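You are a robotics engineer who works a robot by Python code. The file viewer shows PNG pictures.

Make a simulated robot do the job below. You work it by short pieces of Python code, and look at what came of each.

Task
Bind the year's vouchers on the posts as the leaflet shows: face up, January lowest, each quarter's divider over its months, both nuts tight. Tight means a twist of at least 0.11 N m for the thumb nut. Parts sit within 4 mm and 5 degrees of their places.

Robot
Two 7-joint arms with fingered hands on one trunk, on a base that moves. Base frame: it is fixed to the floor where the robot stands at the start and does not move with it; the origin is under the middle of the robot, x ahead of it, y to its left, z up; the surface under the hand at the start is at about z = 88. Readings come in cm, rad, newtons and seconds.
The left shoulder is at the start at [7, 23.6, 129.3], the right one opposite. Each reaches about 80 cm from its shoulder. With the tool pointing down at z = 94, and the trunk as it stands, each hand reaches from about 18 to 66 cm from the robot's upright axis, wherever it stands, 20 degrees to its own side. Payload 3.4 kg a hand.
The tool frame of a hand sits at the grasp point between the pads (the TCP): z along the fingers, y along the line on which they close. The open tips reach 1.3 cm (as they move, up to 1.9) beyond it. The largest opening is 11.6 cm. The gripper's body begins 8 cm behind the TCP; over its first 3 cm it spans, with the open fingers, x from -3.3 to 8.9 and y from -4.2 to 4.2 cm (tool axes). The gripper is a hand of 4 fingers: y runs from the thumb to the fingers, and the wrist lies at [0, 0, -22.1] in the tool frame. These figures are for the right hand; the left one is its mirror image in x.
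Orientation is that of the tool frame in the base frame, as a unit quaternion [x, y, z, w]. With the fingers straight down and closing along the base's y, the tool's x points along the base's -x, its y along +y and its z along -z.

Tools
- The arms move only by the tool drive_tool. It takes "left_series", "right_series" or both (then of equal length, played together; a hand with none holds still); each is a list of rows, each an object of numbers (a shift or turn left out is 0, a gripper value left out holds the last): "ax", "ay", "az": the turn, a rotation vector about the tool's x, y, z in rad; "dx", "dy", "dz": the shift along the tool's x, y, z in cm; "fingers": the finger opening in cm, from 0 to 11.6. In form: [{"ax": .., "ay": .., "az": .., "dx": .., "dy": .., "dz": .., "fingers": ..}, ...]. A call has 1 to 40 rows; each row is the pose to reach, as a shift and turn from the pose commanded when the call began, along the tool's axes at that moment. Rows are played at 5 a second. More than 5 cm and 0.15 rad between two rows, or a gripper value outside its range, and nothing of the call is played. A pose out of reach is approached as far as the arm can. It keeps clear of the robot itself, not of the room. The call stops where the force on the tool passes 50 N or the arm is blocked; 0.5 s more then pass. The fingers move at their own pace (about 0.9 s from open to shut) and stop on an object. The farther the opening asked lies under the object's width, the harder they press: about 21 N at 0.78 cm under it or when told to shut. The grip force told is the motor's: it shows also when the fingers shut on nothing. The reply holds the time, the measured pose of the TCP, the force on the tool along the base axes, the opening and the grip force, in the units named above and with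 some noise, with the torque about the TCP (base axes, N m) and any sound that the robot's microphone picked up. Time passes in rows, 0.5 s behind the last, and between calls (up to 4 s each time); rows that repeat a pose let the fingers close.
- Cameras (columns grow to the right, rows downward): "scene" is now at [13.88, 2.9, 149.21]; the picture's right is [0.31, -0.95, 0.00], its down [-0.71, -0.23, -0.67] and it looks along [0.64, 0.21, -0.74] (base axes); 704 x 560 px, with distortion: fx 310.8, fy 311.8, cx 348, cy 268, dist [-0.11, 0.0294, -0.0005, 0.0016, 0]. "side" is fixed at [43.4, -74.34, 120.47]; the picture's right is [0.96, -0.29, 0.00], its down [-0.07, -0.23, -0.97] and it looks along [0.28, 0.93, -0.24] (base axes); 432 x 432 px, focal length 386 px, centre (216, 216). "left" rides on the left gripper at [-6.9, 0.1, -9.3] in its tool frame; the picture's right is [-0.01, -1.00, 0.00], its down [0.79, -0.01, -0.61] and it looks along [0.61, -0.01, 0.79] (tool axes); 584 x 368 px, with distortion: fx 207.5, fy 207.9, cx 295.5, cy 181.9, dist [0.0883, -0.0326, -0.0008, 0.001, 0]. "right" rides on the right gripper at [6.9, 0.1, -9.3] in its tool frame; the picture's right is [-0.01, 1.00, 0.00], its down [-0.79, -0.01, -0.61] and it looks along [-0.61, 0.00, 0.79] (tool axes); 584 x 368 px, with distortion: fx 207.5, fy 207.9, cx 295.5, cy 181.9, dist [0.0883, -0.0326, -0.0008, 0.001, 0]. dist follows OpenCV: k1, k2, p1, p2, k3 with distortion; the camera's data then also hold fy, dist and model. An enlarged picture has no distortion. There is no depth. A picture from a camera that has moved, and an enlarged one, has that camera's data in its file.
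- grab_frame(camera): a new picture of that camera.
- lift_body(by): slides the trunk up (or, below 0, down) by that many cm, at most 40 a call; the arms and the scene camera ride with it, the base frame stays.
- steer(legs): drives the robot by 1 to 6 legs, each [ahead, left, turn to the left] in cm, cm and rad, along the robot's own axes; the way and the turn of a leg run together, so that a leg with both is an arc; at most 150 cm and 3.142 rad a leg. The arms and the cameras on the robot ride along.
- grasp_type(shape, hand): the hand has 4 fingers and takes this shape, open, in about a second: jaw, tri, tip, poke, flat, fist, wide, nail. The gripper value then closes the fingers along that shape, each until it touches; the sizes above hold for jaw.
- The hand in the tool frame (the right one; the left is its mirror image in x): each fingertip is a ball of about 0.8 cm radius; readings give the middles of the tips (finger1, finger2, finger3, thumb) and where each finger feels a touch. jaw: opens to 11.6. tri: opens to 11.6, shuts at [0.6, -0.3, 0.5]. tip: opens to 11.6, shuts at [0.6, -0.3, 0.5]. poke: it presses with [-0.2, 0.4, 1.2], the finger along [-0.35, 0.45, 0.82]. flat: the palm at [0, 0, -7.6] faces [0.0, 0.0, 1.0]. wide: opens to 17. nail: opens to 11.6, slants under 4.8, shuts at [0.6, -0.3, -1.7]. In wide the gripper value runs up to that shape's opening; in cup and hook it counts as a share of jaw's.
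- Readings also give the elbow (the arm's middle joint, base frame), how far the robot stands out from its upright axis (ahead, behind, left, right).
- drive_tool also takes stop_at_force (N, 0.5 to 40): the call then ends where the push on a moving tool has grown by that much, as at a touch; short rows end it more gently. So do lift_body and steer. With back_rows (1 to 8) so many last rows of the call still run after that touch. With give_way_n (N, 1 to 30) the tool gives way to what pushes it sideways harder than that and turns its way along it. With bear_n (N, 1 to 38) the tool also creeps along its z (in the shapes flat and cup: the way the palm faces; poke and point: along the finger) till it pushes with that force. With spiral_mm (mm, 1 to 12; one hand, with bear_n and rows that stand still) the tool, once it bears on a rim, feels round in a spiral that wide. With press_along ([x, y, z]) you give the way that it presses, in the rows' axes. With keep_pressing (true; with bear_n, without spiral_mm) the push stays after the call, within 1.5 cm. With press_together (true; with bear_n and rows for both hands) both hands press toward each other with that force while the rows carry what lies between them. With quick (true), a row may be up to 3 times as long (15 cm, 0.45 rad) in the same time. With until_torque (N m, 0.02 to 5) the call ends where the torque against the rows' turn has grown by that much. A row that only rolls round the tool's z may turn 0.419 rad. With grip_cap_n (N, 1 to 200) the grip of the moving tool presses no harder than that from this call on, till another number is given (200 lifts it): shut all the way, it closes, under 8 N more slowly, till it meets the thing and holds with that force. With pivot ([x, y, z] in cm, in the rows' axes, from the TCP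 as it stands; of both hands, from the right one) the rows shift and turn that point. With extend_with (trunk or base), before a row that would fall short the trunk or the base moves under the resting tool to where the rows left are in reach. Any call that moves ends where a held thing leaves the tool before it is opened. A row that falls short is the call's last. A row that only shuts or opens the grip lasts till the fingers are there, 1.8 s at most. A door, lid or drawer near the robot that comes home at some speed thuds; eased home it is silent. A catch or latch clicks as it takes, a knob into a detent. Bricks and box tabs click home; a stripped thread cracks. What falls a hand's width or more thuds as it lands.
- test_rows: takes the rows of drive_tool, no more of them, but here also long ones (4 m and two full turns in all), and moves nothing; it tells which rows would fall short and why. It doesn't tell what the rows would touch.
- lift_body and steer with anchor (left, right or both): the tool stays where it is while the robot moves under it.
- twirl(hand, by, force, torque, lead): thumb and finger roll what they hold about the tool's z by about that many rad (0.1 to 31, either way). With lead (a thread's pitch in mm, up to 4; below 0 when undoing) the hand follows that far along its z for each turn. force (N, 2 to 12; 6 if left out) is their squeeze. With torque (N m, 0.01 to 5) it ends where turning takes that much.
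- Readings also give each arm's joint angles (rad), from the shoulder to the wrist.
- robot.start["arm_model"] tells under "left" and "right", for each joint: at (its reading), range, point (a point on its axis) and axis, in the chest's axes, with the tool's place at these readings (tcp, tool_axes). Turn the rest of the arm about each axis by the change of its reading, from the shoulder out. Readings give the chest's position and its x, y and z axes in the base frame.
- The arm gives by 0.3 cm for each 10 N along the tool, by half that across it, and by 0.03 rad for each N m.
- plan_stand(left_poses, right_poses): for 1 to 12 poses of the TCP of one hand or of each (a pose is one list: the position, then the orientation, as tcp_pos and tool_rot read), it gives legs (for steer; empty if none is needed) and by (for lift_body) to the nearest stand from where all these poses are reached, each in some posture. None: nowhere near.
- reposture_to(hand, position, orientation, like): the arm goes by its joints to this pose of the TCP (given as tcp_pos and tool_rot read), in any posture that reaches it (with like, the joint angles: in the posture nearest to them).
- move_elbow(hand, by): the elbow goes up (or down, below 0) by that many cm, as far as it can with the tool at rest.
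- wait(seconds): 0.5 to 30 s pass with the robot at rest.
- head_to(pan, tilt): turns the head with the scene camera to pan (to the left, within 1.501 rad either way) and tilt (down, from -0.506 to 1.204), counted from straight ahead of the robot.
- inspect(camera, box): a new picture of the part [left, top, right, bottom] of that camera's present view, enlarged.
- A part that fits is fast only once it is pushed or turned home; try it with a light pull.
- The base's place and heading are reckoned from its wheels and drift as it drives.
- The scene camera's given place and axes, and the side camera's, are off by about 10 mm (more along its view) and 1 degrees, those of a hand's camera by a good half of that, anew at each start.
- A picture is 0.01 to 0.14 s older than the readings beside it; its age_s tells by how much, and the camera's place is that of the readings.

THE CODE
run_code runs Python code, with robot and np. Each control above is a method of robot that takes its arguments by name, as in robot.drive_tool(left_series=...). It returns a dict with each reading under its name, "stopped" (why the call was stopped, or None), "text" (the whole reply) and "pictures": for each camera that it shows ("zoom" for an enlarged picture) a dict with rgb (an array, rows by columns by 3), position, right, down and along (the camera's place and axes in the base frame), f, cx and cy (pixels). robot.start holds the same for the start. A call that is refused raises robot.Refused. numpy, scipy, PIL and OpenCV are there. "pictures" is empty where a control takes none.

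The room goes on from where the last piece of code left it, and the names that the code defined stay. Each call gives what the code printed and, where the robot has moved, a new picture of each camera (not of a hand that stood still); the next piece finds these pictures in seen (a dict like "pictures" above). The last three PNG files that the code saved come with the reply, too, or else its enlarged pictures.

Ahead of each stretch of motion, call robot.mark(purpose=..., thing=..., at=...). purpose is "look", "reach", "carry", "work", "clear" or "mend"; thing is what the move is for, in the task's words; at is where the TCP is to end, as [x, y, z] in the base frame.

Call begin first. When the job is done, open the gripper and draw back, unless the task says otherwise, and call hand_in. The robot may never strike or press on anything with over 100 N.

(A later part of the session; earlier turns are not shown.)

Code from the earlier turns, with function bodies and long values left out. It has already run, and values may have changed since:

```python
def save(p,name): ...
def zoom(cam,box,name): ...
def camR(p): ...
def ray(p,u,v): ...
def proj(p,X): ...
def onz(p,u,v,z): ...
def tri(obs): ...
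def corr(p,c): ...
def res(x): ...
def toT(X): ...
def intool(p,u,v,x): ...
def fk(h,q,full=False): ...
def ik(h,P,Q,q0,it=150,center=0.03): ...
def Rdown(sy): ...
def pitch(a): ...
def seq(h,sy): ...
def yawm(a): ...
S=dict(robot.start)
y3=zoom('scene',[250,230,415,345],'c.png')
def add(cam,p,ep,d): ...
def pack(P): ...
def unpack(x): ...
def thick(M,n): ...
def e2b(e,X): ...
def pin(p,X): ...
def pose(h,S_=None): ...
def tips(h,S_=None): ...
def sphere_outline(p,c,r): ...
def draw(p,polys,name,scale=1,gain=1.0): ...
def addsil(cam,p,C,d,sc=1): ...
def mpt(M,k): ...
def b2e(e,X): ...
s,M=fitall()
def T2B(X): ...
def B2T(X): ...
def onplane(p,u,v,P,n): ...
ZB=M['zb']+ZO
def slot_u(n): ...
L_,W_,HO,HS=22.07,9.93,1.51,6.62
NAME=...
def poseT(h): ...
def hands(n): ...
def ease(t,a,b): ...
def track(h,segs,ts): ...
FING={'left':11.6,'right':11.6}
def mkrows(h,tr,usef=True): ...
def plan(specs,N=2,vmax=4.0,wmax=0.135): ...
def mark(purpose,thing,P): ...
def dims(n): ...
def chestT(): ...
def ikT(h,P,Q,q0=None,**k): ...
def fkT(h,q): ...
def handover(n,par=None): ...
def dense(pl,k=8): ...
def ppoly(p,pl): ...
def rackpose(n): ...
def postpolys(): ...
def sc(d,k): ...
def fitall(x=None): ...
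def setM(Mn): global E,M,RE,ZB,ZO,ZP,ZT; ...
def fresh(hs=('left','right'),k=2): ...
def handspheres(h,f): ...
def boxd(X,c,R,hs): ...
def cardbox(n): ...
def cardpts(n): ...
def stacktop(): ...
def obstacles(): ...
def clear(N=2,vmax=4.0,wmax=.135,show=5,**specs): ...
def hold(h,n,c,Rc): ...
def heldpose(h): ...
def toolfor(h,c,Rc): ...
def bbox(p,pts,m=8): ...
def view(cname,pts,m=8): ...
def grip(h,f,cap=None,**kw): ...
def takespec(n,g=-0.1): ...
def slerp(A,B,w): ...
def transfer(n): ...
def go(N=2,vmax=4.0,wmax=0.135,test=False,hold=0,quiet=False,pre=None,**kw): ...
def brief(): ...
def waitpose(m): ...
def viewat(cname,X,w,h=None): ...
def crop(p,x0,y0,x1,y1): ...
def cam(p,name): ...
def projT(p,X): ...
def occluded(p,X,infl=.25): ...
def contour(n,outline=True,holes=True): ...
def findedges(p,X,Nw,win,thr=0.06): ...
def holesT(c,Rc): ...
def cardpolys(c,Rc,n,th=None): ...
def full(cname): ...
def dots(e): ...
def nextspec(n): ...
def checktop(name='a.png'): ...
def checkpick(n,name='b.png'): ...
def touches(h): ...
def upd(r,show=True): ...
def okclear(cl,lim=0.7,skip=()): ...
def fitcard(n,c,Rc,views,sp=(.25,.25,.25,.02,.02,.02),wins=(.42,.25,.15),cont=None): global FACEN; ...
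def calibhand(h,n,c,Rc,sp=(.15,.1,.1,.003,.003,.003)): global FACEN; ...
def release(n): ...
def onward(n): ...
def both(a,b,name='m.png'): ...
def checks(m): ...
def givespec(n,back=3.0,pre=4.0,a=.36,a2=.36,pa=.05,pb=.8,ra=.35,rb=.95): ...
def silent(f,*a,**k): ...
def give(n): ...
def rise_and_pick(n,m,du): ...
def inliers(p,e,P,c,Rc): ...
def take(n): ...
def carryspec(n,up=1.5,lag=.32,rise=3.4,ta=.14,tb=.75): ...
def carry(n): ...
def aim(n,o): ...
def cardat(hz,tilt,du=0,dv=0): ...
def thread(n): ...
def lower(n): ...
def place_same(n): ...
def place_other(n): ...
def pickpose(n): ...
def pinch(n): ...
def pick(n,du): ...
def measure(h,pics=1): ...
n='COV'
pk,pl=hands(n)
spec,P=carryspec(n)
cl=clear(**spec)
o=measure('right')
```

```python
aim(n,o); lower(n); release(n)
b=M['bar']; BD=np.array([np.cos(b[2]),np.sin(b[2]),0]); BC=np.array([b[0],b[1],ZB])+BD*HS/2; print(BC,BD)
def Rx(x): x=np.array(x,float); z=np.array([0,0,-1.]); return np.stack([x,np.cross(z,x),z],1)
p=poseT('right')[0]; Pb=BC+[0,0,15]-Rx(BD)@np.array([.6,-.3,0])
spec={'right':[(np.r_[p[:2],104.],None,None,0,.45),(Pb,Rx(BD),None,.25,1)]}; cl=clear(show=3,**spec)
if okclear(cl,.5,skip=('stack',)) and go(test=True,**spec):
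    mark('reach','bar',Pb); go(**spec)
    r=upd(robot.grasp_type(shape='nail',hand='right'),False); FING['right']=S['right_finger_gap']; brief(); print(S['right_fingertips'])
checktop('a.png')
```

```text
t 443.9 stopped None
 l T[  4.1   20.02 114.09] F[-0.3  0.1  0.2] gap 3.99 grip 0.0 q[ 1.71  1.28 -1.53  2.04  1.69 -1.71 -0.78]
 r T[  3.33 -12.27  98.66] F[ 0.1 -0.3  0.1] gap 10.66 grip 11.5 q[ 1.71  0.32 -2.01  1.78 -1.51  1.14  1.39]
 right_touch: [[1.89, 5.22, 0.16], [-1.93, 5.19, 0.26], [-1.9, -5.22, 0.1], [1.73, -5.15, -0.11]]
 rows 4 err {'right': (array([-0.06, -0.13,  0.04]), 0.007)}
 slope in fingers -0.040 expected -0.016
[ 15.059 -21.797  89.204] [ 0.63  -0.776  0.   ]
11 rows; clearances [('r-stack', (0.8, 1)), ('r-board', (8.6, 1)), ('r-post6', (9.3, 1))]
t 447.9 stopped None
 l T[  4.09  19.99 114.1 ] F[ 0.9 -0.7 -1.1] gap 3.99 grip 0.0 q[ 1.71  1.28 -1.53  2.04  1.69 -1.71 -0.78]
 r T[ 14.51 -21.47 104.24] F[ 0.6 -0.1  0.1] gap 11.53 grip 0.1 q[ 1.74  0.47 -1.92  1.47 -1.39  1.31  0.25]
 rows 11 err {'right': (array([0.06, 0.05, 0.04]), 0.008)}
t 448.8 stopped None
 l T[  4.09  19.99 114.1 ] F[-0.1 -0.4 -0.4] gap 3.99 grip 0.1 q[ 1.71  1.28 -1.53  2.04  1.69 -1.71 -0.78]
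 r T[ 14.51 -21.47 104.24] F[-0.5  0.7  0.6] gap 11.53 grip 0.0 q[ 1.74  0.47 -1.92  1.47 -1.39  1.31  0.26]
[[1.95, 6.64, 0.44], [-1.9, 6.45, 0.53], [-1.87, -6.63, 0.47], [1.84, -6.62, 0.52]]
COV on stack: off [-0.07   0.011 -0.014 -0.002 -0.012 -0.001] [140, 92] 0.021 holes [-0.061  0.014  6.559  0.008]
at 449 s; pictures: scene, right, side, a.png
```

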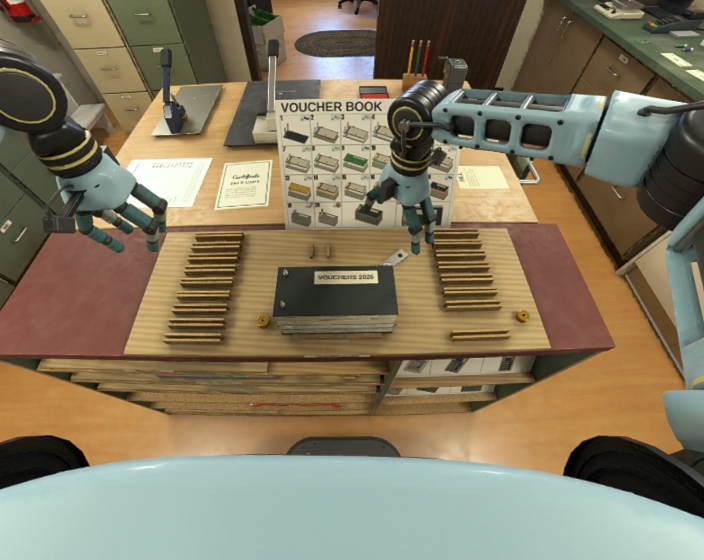

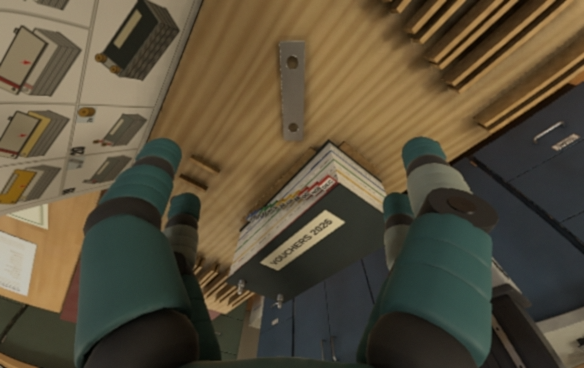

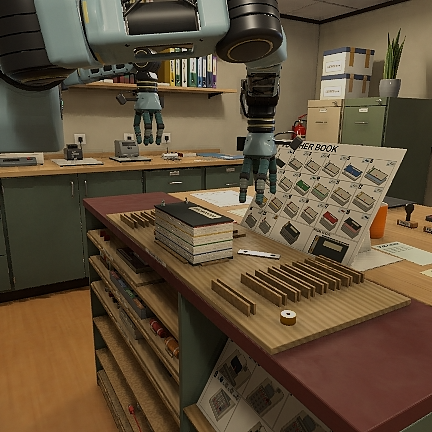

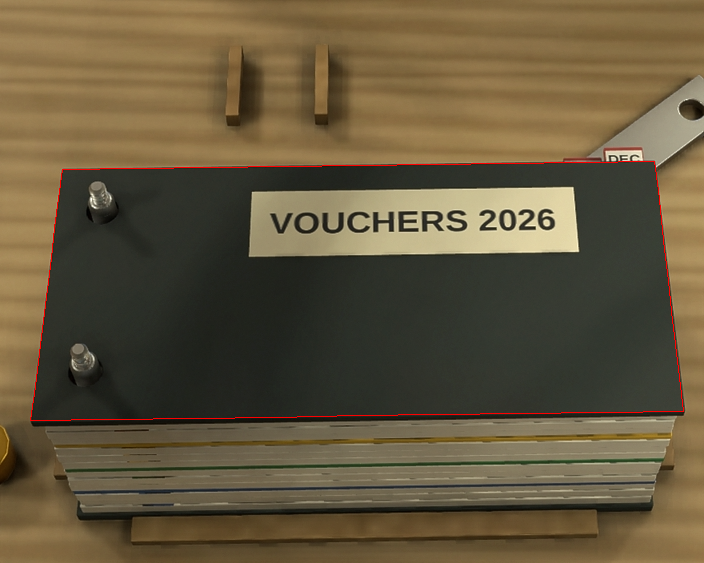

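```python
BL,BW,BT=9.63,2.2,.36
def barcont():
    P=[];Nn=[];K=[]; z=BT/2
    for b_ in (1,-1):
        for a in np.linspace(-BL/2+.3,BL/2-.3,24): P.append((a,b_*BW/2,z)); Nn.append((0,b_,0)); K.append(0)
        for a in np.linspace(-BW/2+.25,BW/2-.25,7): P.append((b_*BL/2,a,z)); Nn.append((b_,0,0)); K.append(0)
        for t in np.linspace(0,2*np.pi,20,endpoint=False): P.append((b_*HS/2+BHR*np.cos(t),BHR*np.sin(t),z)); Nn.append((-np.cos(t),-np.sin(t),0)); K.append(1)
    return np.array(P,float),np.array(Nn,float),np.array(K)
BHR=.58
def barpolys(c,R):
    out=[[c+R@np.array([a*BL/2,b_*BW/2,BT/2]) for a,b_ in ((1,1),(1,-1),(-1,-1),(-1,1),(1,1))]]
    for b_ in (1,-1): out.append([c+R@np.array([b_*HS/2+BHR*np.cos(t),BHR*np.sin(t),BT/2]) for t in np.linspace(0,2*np.pi,17)])
    return out
fresh(k=1); c0=BC+[0,0,BT/2]; R0=yawm(b[2])
qh=viewat('right',c0,170,115); qs=viewat('side',c0,72); qy=cam(y3,'scene')
for q,nm,k in ((qh,'a.png',2),(qs,'b.png',2)): draw(q,[(ppoly(q,x),'red') for x in barpolys(c0,R0)],nm,k,1.4)
X=[B2T(onz(qy,*uv,ZB+BT)) for uv in ((516,206),(546,231),(677,133),(646,109))]; print(np.array(X),[np.linalg.norm(X[i]-X[i-1]) for i in range(4)],np.mean(X,0))
```

```text
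[[ 12.671 -17.203  89.564]
 [ 11.072 -18.694  89.564]
 [ 17.369 -26.439  89.564]
 [ 19.066 -24.906  89.564]] [np.float64(10.011932324155298), np.float64(2.186991689847024), np.float64(9.98207282093684), np.float64(2.2865094626483713)] [ 15.045 -21.81   89.564]
at 449 s; pictures: a.png, b.png
```

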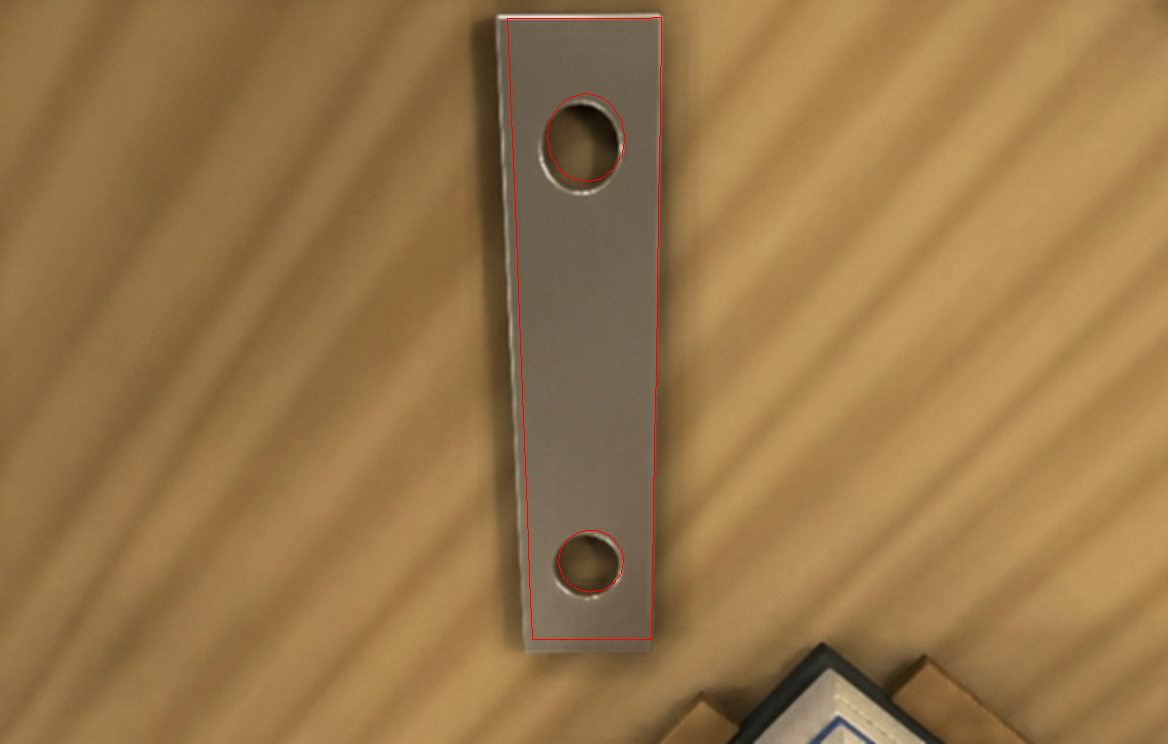

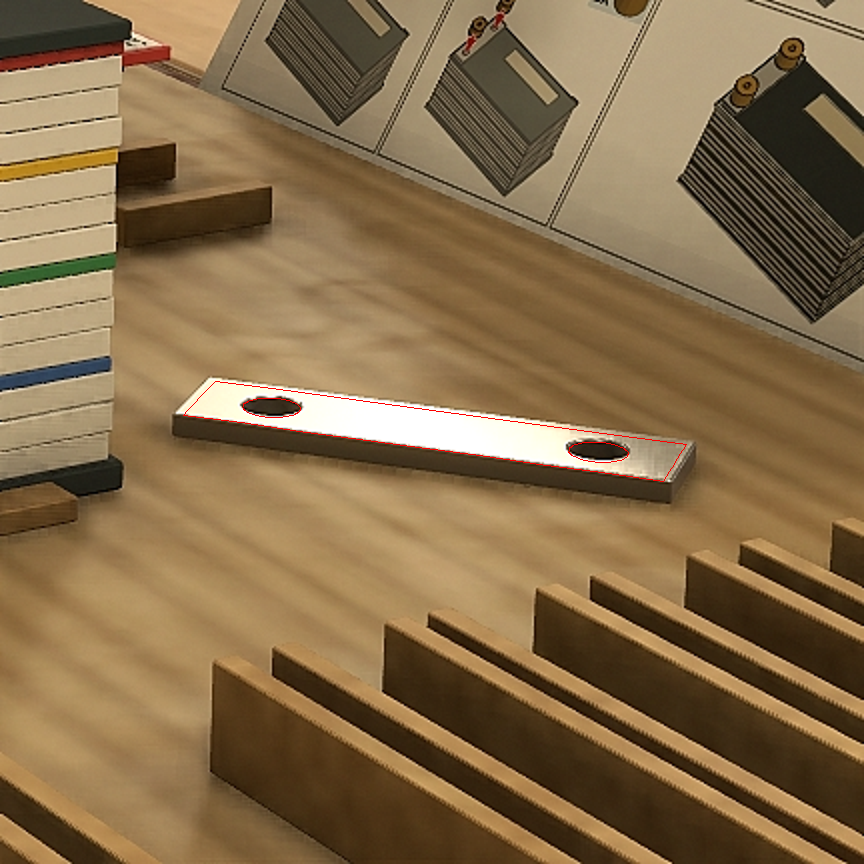

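```python
BL,BW,BT,BHR=9.95,2.32,.4,.6
o=fitcard('bar',c0,R0,[qh,qs],sp=(.2,.2,.1,.003,.003,.02),wins=(.25,.15),cont=barcont()); print(o[0],o[2],o[3],o[4])
BC=np.r_[o[0][:2],ZB]; BD=np.r_[o[1][:2,0],0]; BD/=np.linalg.norm(BD)
Pb=BC+[0,0,9.5]-Rx(BD)@np.array([.6,-.3,0]); mark('reach','bar',Pb)
go(N=5,right=[(None,None,3.4,0,.7),(Pb,Rx(BD),None,0,1)]); print(S['right_fingertips'])
zs=viewat('side',poseT('right')[0]+[0,0,3],90); save(zs,'a.png'); zc=viewat('scene',poseT('right')[0]+[0,0,3],117); save(zc,'b.png'); both('a.png','b.png')
```

```text
[ 15.074 -21.695  89.381] [-0.07   0.076 -0.003  0.001 -0.     0.004] [95, 102] 0.029266272851775417
t 450.3 stopped None
 l T[  4.08  20.   114.1 ] F[-0.3 -0.1  0.3] gap 3.99 grip 0.0 q[ 1.71  1.28 -1.53  2.04  1.69 -1.71 -0.78]
 r T[ 14.42 -21.74  98.79] F[-0.1 -0.1  0.7] gap 3.59 grip 4.8 q[ 1.65  0.44 -1.96  1.43 -1.44  1.23  0.25]
 rows 5 err {'right': (array([-0.05, -0.32,  0.09]), 0.005)}
[[1.87, 2.6, -1.68], [-1.91, 2.61, -1.59], [-1.89, -2.55, -1.58], [1.89, -2.6, -1.66]]
at 450 s; pictures: scene, right, side, m.png
```

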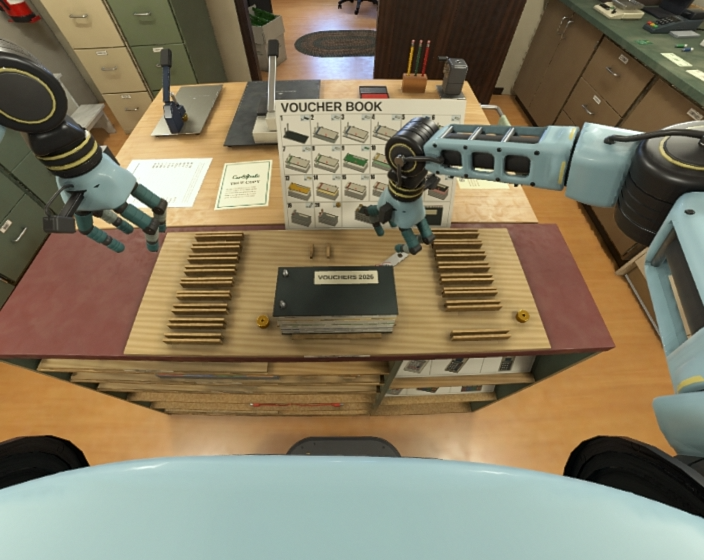

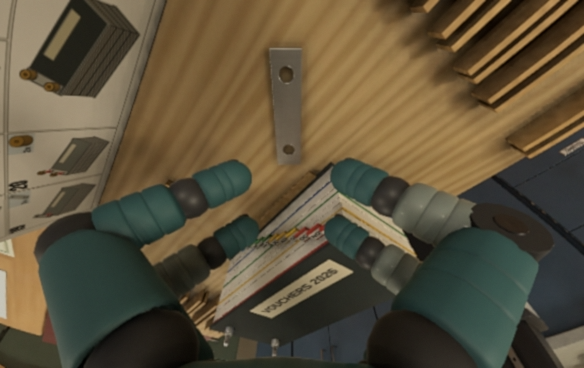

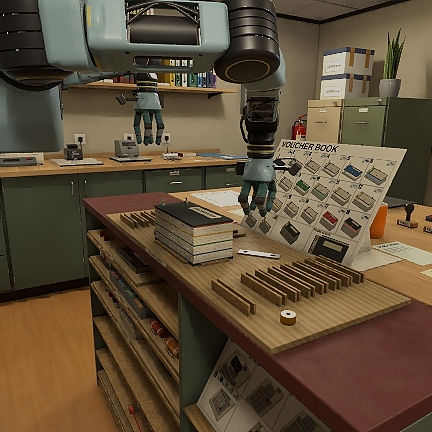

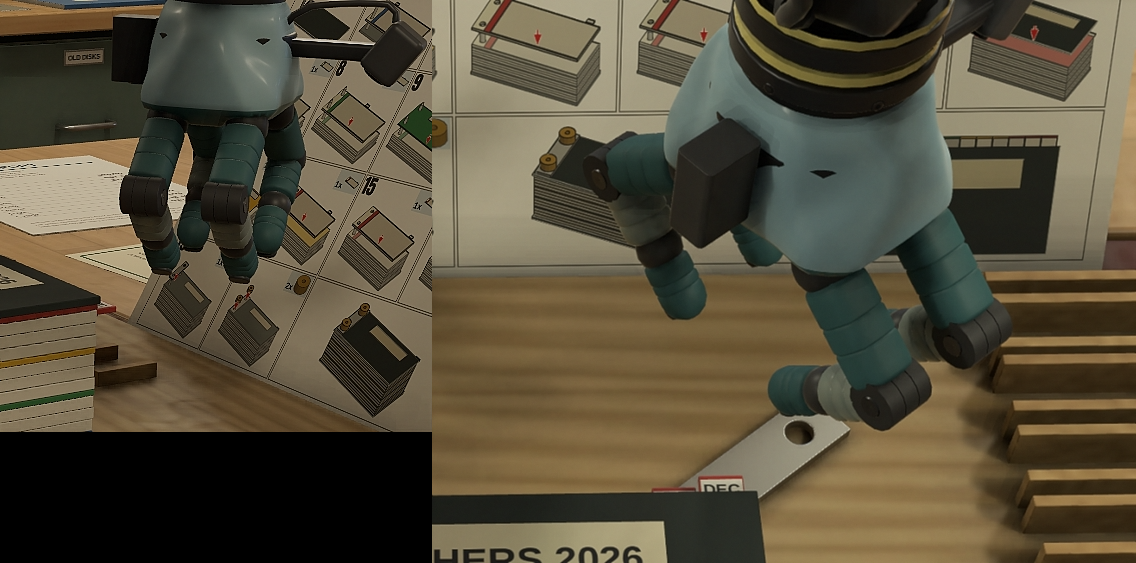

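```python
fresh(k=1); c0=BC+[0,0,BT/2]; R0=yawm(np.arctan2(BD[1],BD[0]))
qh=viewat('right',c0,190,125); o=fitcard('bar',c0,R0,[qh],sp=(.2,.2,.03,.002,.002,.02),wins=(.25,.15),cont=barcont()); print(o[0],o[2],o[3],o[4])
BC=np.r_[o[0][:2],ZB]; BD=np.r_[o[1][:2,0],0]; BD/=np.linalg.norm(BD)
Pb=BC+[0,0,-.3]; mark('reach','bar',Pb); p=poseT('right')[0]
go(N=8,stop_at_force=4,right=[(np.r_[Pb[:2],p[2]],Rx(BD),None,0,.35),(Pb,None,None,0,1)])
fresh(k=1); qh=viewat('right',c0,300,190); draw(qh,[(ppoly(qh,x),'red') for x in barpolys(o[0],o[1])],'a.png',1.3,1.4); zs=viewat('side',c0+[0,0,3],72); draw(zs,[],'b.png',1.3,1.3); both('a.png','b.png')
```

```text
[ 14.935 -21.538  89.4  ] [-0.209 -0.008 -0.004  0.    -0.    -0.004] [95] 0.032321293000305035
t 454.8 stopped None
 l T[  4.1   20.01 114.09] F[-0.3  0.5  0.8] gap 3.99 grip 0.2 q[ 1.72  1.28 -1.53  2.04  1.69 -1.71 -0.78]
 r T[ 14.83 -21.65  88.96] F[-0.1 -0.2  0. ] gap 3.50 grip 0.1 q[ 1.45  0.33 -2.04  1.21 -1.5   1.06  0.18]
 rows 8 err {'right': (array([-0.11, -0.11,  0.06]), 0.01)}
at 455 s; pictures: scene, right, side, m.png
```

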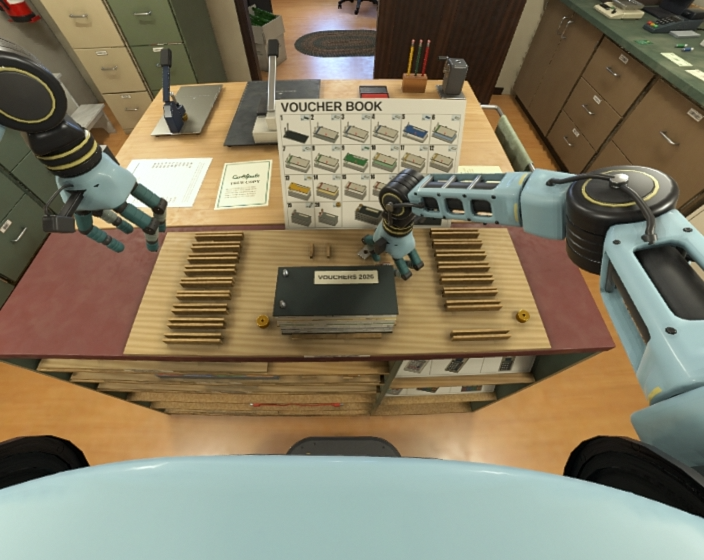

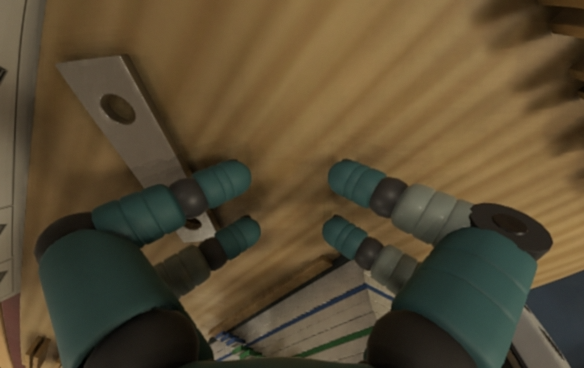

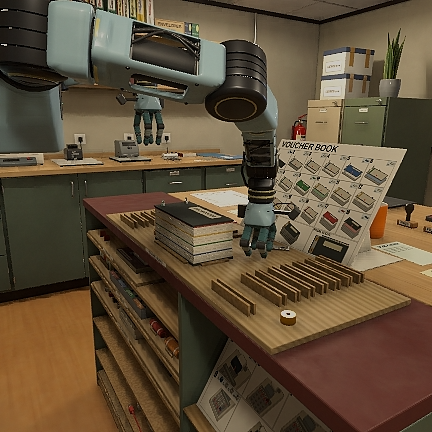

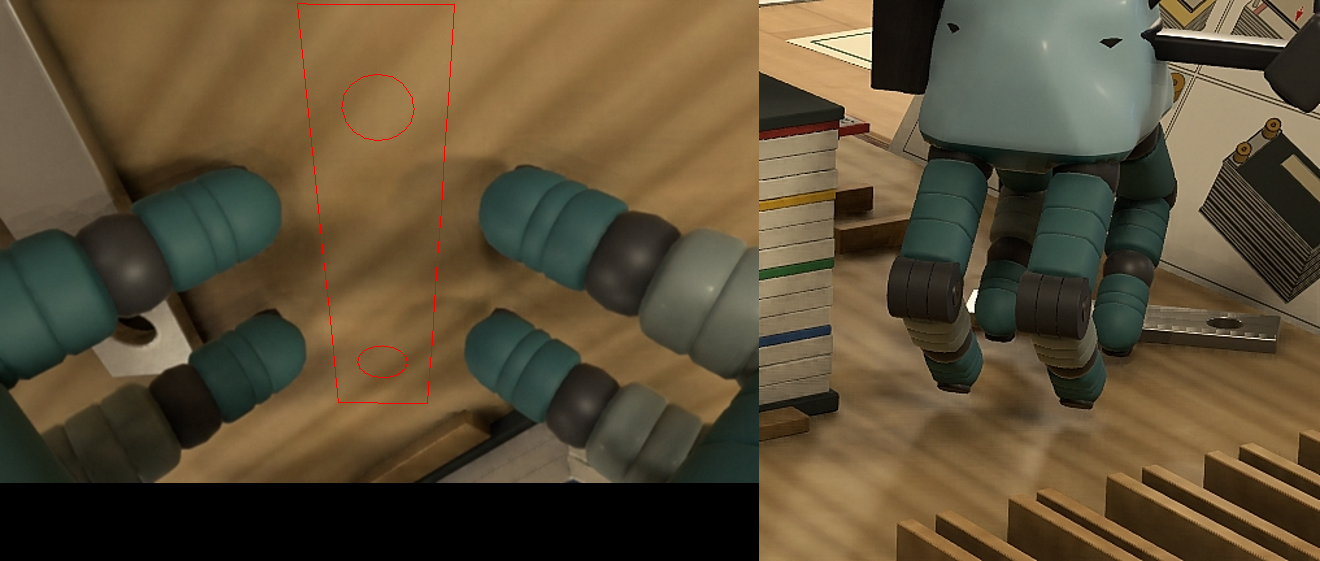

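```python
print(S['text'])
ph=cam(robot.grab_frame(camera='right')['pictures']['right'],'right')
A=[B2T(onz(ph,*uv,ZB+BT)) for uv in ((117,108),(193,224))]; print(A,np.linalg.norm(A[0]-A[1]))
print([B2T(onz(ph,*uv,ZB+BT)) for uv in ((57,62),(122,56),(184,242),(213,234))])
c0=(A[0]+A[1])/2-[0,0,BT/2]; d=A[0]-A[1]; R0=yawm(np.arctan2(d[1],d[0]))
qh=cam(robot.inspect(camera='right',box=[20,30,300,280])['pictures']['zoom'],'right'); qs=viewat('side',c0,72); qa=viewat('scene',c0,117)
draw(qh,[(ppoly(qh,x),'red') for x in barpolys(c0,R0)],'a.png',1.8,1.6); draw(qs,[(ppoly(qs,x),'red') for x in barpolys(c0,R0)],'b.png',2,1.5); draw(qa,[(ppoly(qa,x),'red') for x in barpolys(c0,R0)],'c.png',1.2,1.5)
```

```text
t: 454.8
left_tcp_pos: [57.09, 43.37, 114.09]
left_tool_rot: [0.993, 0.122, -0.002, 0.001]
left_ft_force: [-0.4, 0.4, 0.8]
left_wrist_torque: [-0.03, 0.0, -0.04]
left_finger_gap: 3.99
left_finger_force: 0.2
left_shape: jaw
left_fingertips: [[-1.93, 2.74, 0.4], [2.02, 2.76, 0.3], [1.89, -2.88, 0.52], [-1.85, -2.86, 0.4]]
left_joint angles: [1.716, 1.276, -1.532, 2.035, 1.689, -1.71, -0.784]
left_elbow: [29.46, 56.5, 132.0]
right_tcp_pos: [77.43, 5.46, 88.96]
right_tool_rot: [0.949, -0.314, 0.0, 0.0]
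right_ft_force: [-0.1, -0.2, 0.0]
right_wrist_torque: [-0.02, 0.0, -0.01]
right_finger_gap: 3.5
right_finger_force: 0.1
right_shape: nail
right_fingertips: [[1.9, 2.48, -1.68], [-1.89, 2.48, -1.68], [-1.92, -2.48, -1.76], [1.89, -2.6, -1.66]]
right_joint angles: [1.454, 0.333, -2.035, 1.208, -1.497, 1.059, 0.178]
right_elbow: [62.62, -17.04, 126.01]
right joints allow a turn about the tool's z of: [2.793, -3.142]
trunk travel left (down, up): [-80.8, 13.2]
robot x, y, heading: [23.56, 4.41, 0.228]
stands out: [60.5, 26.3, 55.6, 37.7]
chest position: [23.76, 4.8, 130.11]
chest axes: [[0.9744, 0.2247, -0.0029], [-0.2247, 0.9744, -0.001], [0.0027, 0.0016, 1.0]]
head pan, tilt: [0.0, 0.979]
[array([ 22.778, -20.82 ,  89.604]), array([ 17.92 , -16.218,  89.604])] 6.691579786446166
[array([ 24.681, -21.225,  89.604]), array([ 23.042, -22.817,  89.604]), array([ 17.66 , -14.276,  89.604]), array([ 16.619, -16.098,  89.604])]
at 455 s; pictures: a.png, b.png, c.png
```

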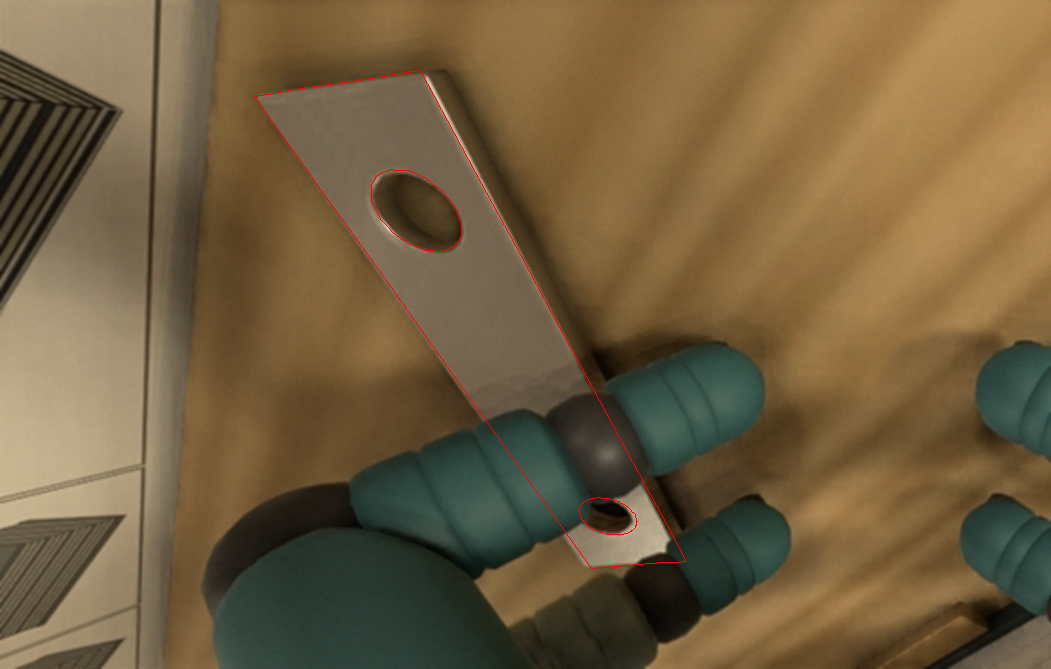

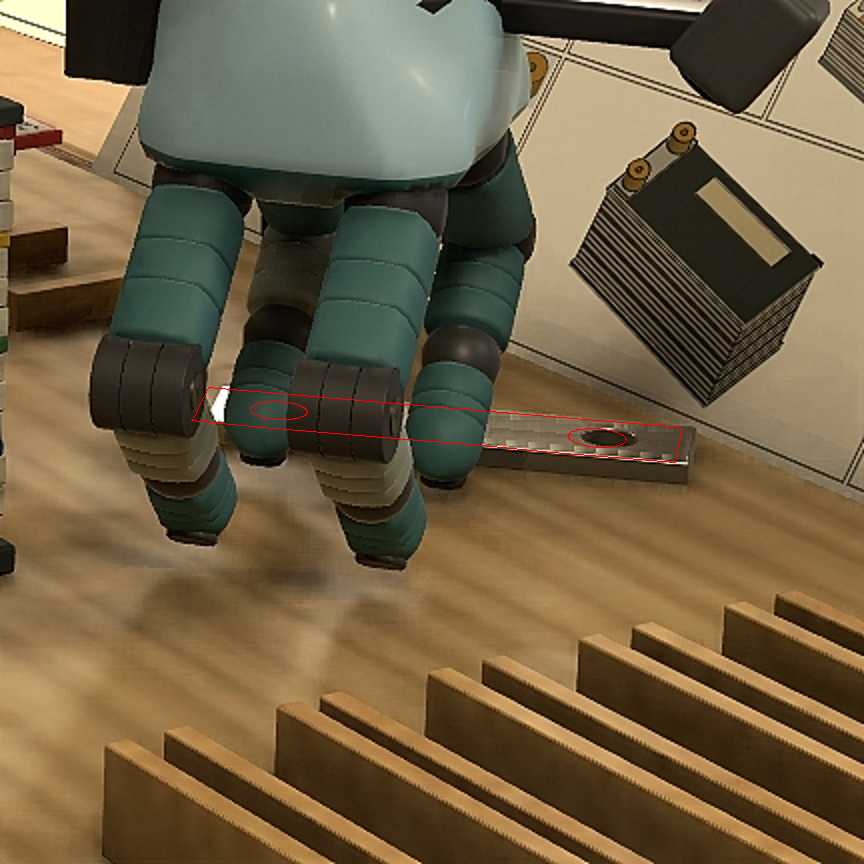

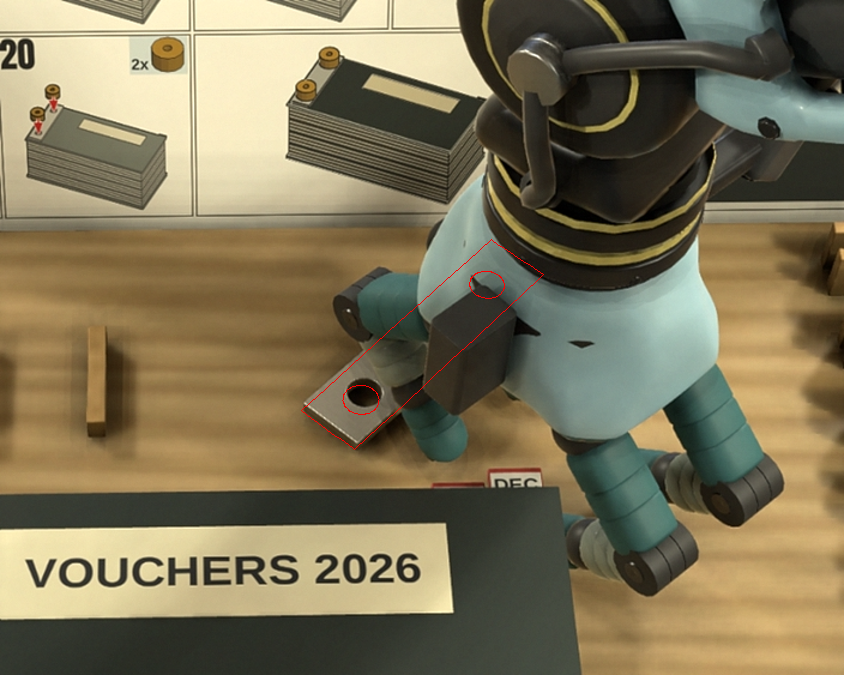

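```python
o=fitcard('bar',c0,R0,[qh,qs,qa],sp=(.2,.2,.03,.002,.002,.02),wins=(.25,.15),cont=barcont()); print(o[0],o[2],o[3],o[4])
BC=np.r_[o[0][:2],ZB]; BD=np.r_[o[1][:2,0],0]; BD/=np.linalg.norm(BD); print(BD)
Lb=[B2T(onz(qh,u/1.8,v/1.8,ZB)) for u,v in ((217,20),(195,350),(165,640))]; print('leaflet foot',Lb)
t,R=pose('right')
for uv in ((510,224),(388,197),(350,182),(68,238),(186,197),(230,182)): print(uv,(onplane(ph,*uv,t+R[:,0]*1.9,R[:,0])-t)@R)
u0=np.mean([x[0] for x in Lb]); nl=np.array([-(114.7-ZB),0,41.48-u0]); nl/=np.linalg.norm(nl); print(u0,nl)
for off in (0,.7,1.2):
    P=BC-off*BD+[0,0,-.9]; Q=Rx(BD); J=P+Q@np.array([1.9,-6.3,-4.9]); Cc=P+Q@np.array([8.9,-1.5,-8.])
    print(off,'knuckle',(J-[u0,0,ZB])@nl-1.6,'camera',(Cc-[u0,0,ZB])@nl)
```

```text
[ 20.392 -18.479  89.407] [ 0.003  0.059  0.003  0.     0.    -0.01 ] [48, 42, 20] 0.035858082215911906
[ 0.719 -0.695  0.   ]
leaflet foot [array([ 25.488, -21.526,  89.204]), array([ 25.403, -15.225,  89.204]), array([25.473, -2.66 , 89.204])]
(510, 224) [ 1.9    7.171 -4.264]
(388, 197) [ 1.9    3.834 -2.998]
(350, 182) [ 1.9    2.597 -2.064]
(68, 238) [ 1.9   -6.612 -4.851]
(186, 197) [ 1.9   -3.888 -3.001]
(230, 182) [ 1.9   -2.468 -2.063]
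25.454795361021652 [-0.847  0.     0.532]
0 knuckle -0.048714781060255063 camera 1.764888308792697
0.7 knuckle 0.37736539145373005 camera 2.1909684813066823
1.2 knuckle 0.6817083718208612 camera 2.4953114616738135
at 455 s; pictures: none, as the robot has not moved
```

```python
OFF=1.7; Pb=BC-OFF*BD+[0,0,-.3]; p=poseT('right')[0]; mark('mend','bar',Pb)
spec={'right':[(p+[0,0,2.2],None,None,0,.4),(Pb+[0,0,2.26],Rx(BD),None,.2,.8),(Pb,None,None,.6,1)]}
if go(N=9,test=True,**spec): go(N=9,stop_at_force=4,**spec)
fresh(k=1); qh=full('right'); draw(qh,[(ppoly(qh,x),'red') for x in barpolys(o[0],o[1])],'a.png',1.3,1.4); zs=viewat('side',o[0]+[0,0,3],80); draw(zs,[],'b.png',1.3,1.3); both('a.png','b.png')
```

```text
t 459.2 stopped None
 l T[  4.09  20.02 114.09] F[-0.  -0.9 -0.1] gap 3.99 grip 0.2 q[ 1.72  1.28 -1.53  2.04  1.69 -1.71 -0.78]
 r T[ 19.15 -17.49  88.97] F[ 0.5 -0.4  0.4] gap 3.50 grip 0.1 q[ 1.36  0.06 -1.96  0.75 -1.42  1.15 -0.12]
 rows 9 err {'right': (array([-0.02, -0.19,  0.07]), 0.01)}
at 459 s; pictures: scene, right, side, m.png
```

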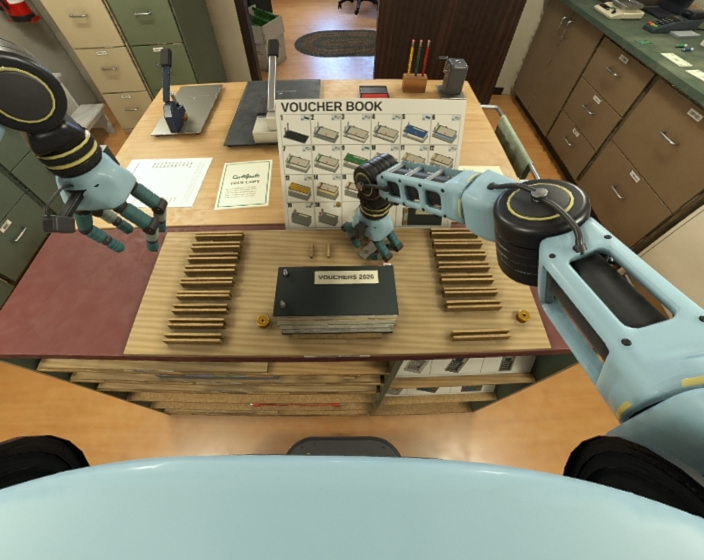

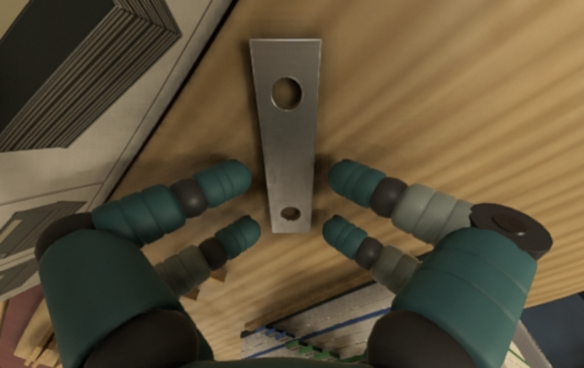

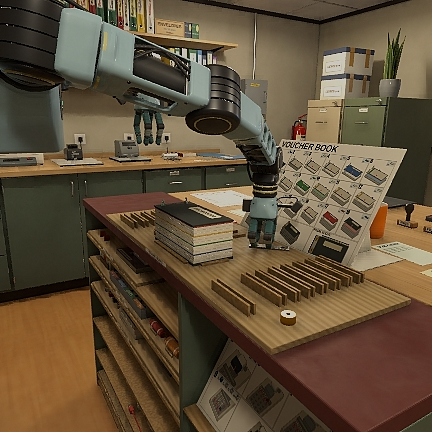

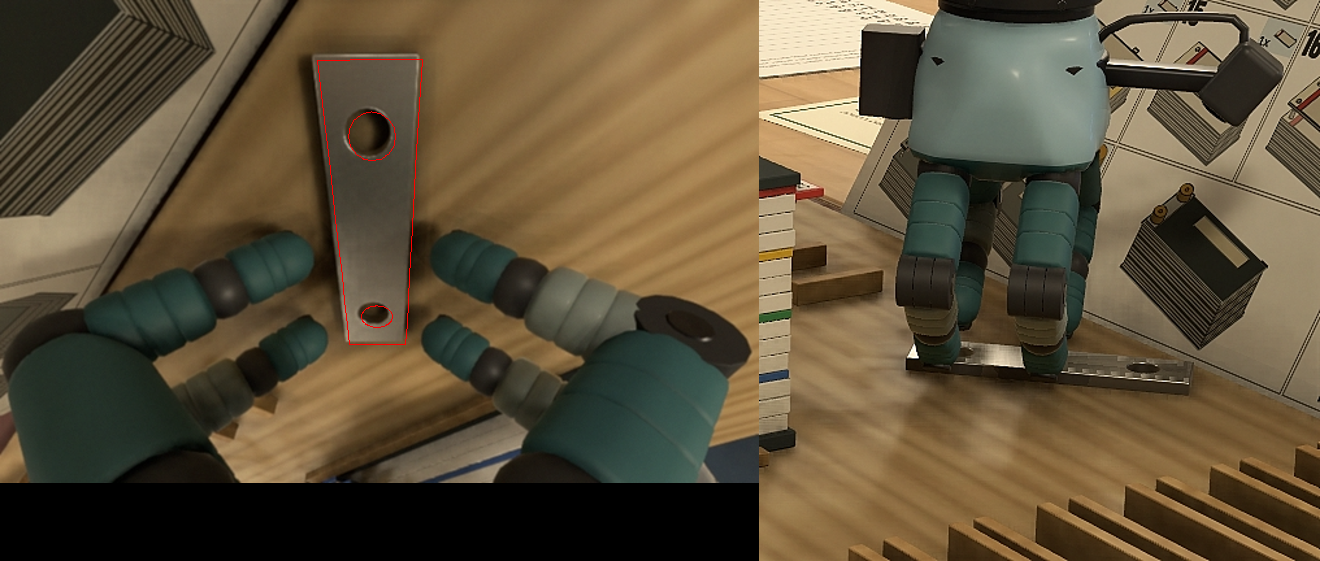

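```python
mark('reach','bar',Pb-[0,0,.5])
r=upd(robot.drive_tool(right_series=[dict(dz=0)]*5,bear_n=3),False); brief()
if touches('right')>=2 or S['right_ft_force'][2]>1.5:
    r=upd(robot.drive_tool(right_series=[dict(fingers=0)]*2,bear_n=3,grip_cap_n=5),False); FING['right']=0; brief(); print(S['right_fingertips'])
qh=full('right'); draw(qh,[],'a.png',1.3,1.4); zs=viewat('side',o[0]+[0,0,3],72); draw(zs,[],'b.png',1.3,1.3); both('a.png','b.png')
```

```text
t 460.6 stopped None
 l T[  4.09  20.02 114.09] F[ 0.6 -0.1  0.1] gap 3.99 grip 0.0 q[ 1.72  1.28 -1.53  2.04  1.69 -1.71 -0.78]
 r T[ 19.15 -17.52  88.51] F[ 0.8  0.  -0.1] gap 3.50 grip 0.1 q[ 1.35  0.05 -1.96  0.72 -1.42  1.15 -0.13]
 left_mean force: [0.02, -0.08, -0.03] | right_mean force: [0.05, -0.23, 0.0]
at 461 s; pictures: scene, right, side, m.png
```

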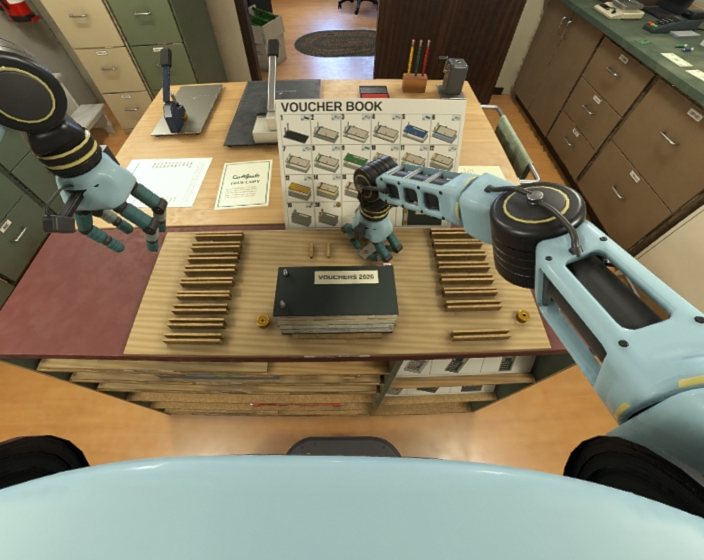

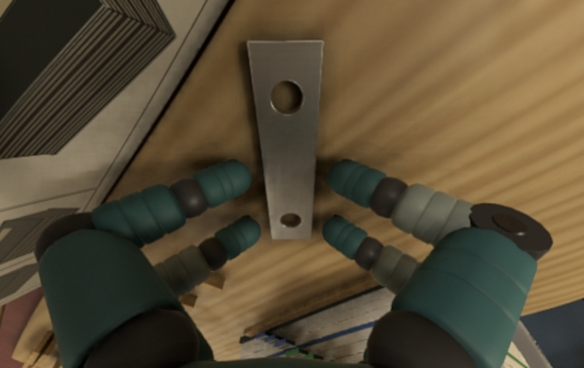

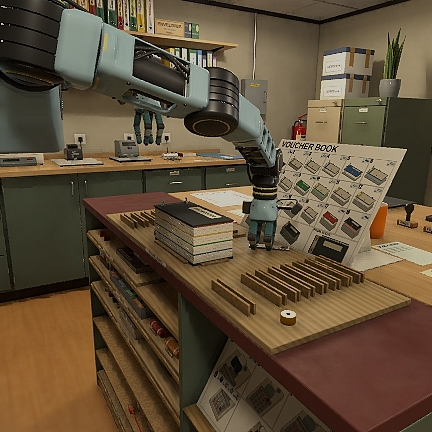

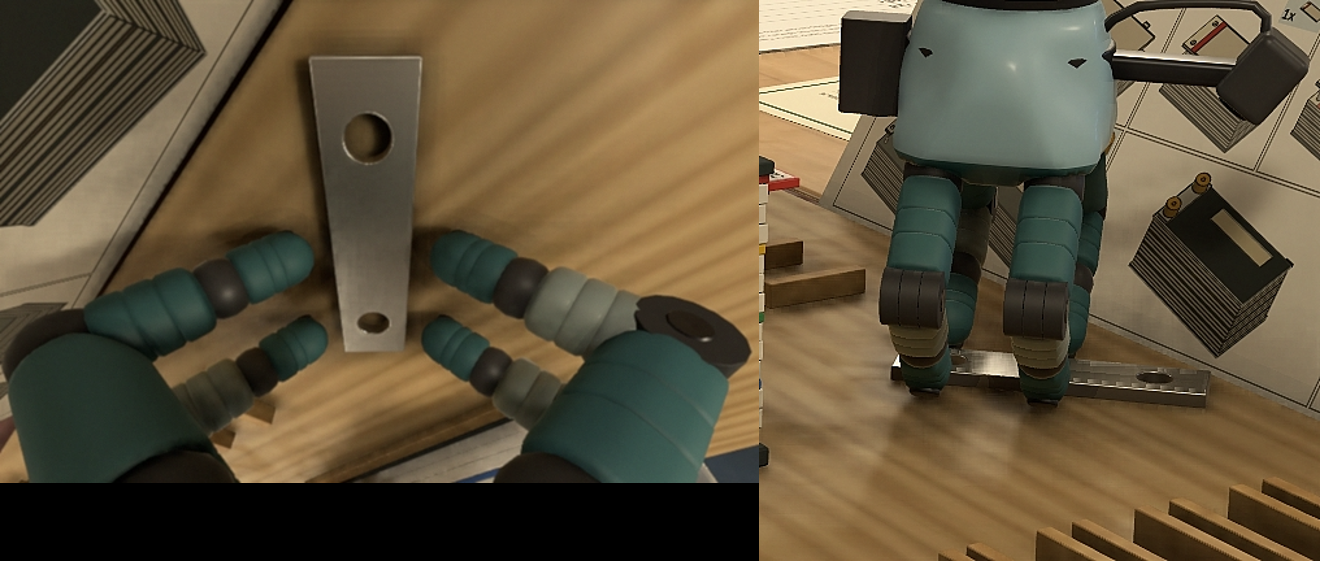

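```python
r=upd(robot.drive_tool(right_series=[dict(dz=0.15)]*7,bear_n=3),False); brief()
if touches('right')>=2 or S['right_ft_force'][2]>1.5:
    r=upd(robot.drive_tool(right_series=[dict(fingers=0)]*2,bear_n=3,grip_cap_n=5),False); FING['right']=0; brief(); print(S['right_fingertips'])
qh=full('right'); draw(qh,[],'a.png',1.3,1.4); zs=viewat('side',o[0]+[0,0,3],72); draw(zs,[],'b.png',1.3,1.3); both('a.png','b.png')
```

```text
t 462.2 stopped None
 l T[  4.06  20.04 114.1 ] F[ 0.9  0.6 -0.1] gap 3.99 grip 0.0 q[ 1.72  1.27 -1.53  2.04  1.69 -1.71 -0.78]
 r T[ 19.21 -17.45  88.43] F[1.3 0.1 4.7] gap 3.37 grip 0.0 q[ 1.35  0.05 -1.96  0.72 -1.42  1.14 -0.13]
 left_mean force: [0.15, -0.23, -0.01] | right_mean force: [0.86, 0.54, 3.89] | right_touch: [-, -, -, [1.83, -2.25, -0.73]]
t 463.2 stopped None
 l T[  4.06  20.02 114.1 ] F[ 0.6 -0.1  0.4] gap 3.99 grip 0.0 q[ 1.72  1.27 -1.53  2.04  1.69 -1.71 -0.78]
 r T[ 19.18 -17.5   88.35] F[0.  0.2 3.6] gap 1.76 grip 5.3 q[ 1.35  0.05 -1.96  0.72 -1.42  1.14 -0.13]
 left_mean force: [0.0, -0.08, -0.2] | right_mean force: [0.57, 0.43, 2.91] | right_touch: [[1.89, 1.1, -1.29], [-1.99, 1.2, -1.31], [-1.96, -1.25, -1.34], [1.89, -1.15, -1.23]]
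[[1.97, 1.75, -1.75], [-1.89, 1.72, -1.76], [-1.95, -1.73, -1.76], [1.91, -1.61, -1.83]]
at 463 s; pictures: scene, right, side, m.png
```

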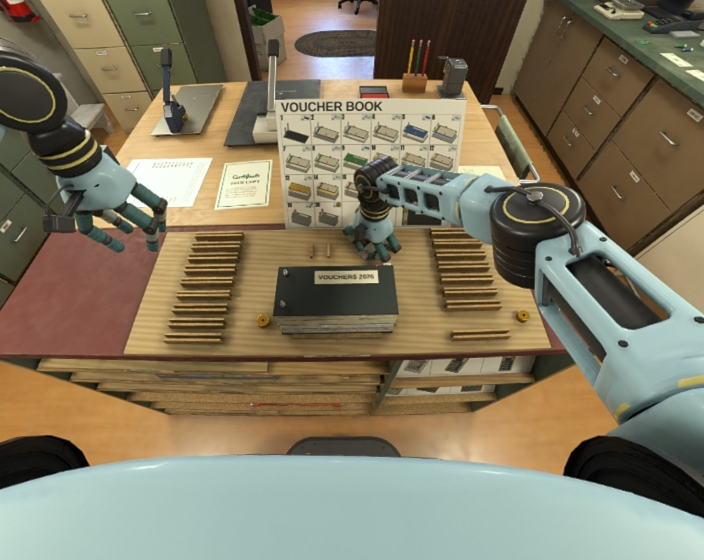

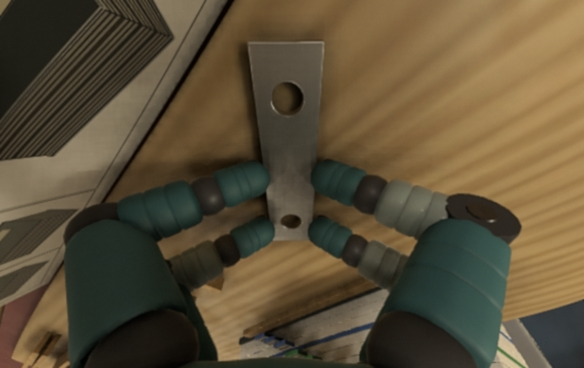

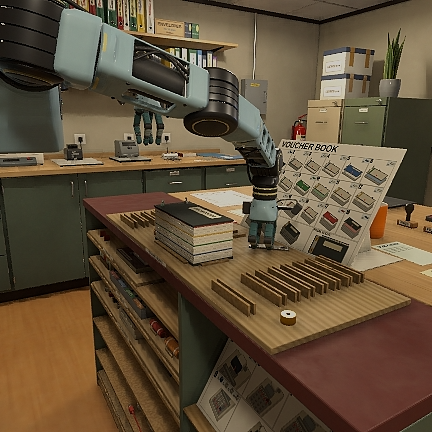

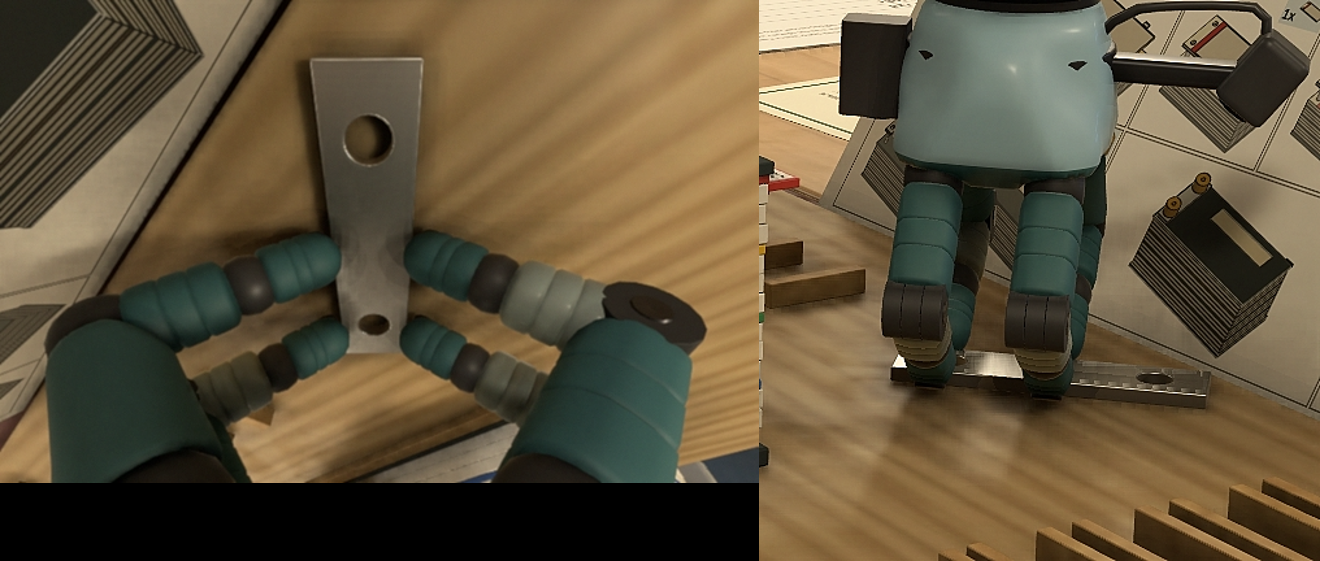

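```python
fresh(k=1); p,R=poseT('right'); qh=full('right'); o=fitcard('bar',o[0],o[1],[qh],sp=(.2,.2,.03,.002,.002,.02),wins=(.25,.15),cont=barcont()); BH=((o[0]-p)@R,R.T@o[1]); print(BH[0])
mark('carry','bar',p+[0,0,3.2])
r=upd(robot.drive_tool(right_series=[dict(dz=-d) for d in (.4,1.0,1.8,2.6,3.2)]),False); brief(); print(S['right_fingertips'])
qh=full('right'); draw(qh,[],'a.png',1.3,1.4); zs=viewat('side',o[0]+[0,0,4],72); draw(zs,[],'b.png',1.3,1.3); both('a.png','b.png')
```

```text
[ 1.634 -0.042 -0.906]
t 464.7 stopped stopped in row 5 (right hand): the held thing left the tool; the commanded pose is now the measured one
 l T[  4.09  20.03 114.09] F[0.  1.  0.1] gap 3.99 grip 0.0 q[ 1.72  1.28 -1.53  2.04  1.69 -1.71 -0.78]
 r T[ 19.2  -17.42  90.35] F[ 0.4 -0.6  0. ] gap 1.37 grip 5.1 q[ 1.39  0.09 -1.95  0.79 -1.42  1.17 -0.1 ]
 right_touch: [-, [-2.25, 1.26, -0.98], [-2.11, -1.16, -0.97], -] | stopped in row 5 (right hand): the held thing left the tool; the commanded pose is now the measured one
[[1.92, 1.2, -1.93], [-1.91, 1.46, -1.85], [-1.93, -1.5, -1.8], [1.93, -1.35, -1.89]]
at 467 s; pictures: scene, right, side, m.png
```

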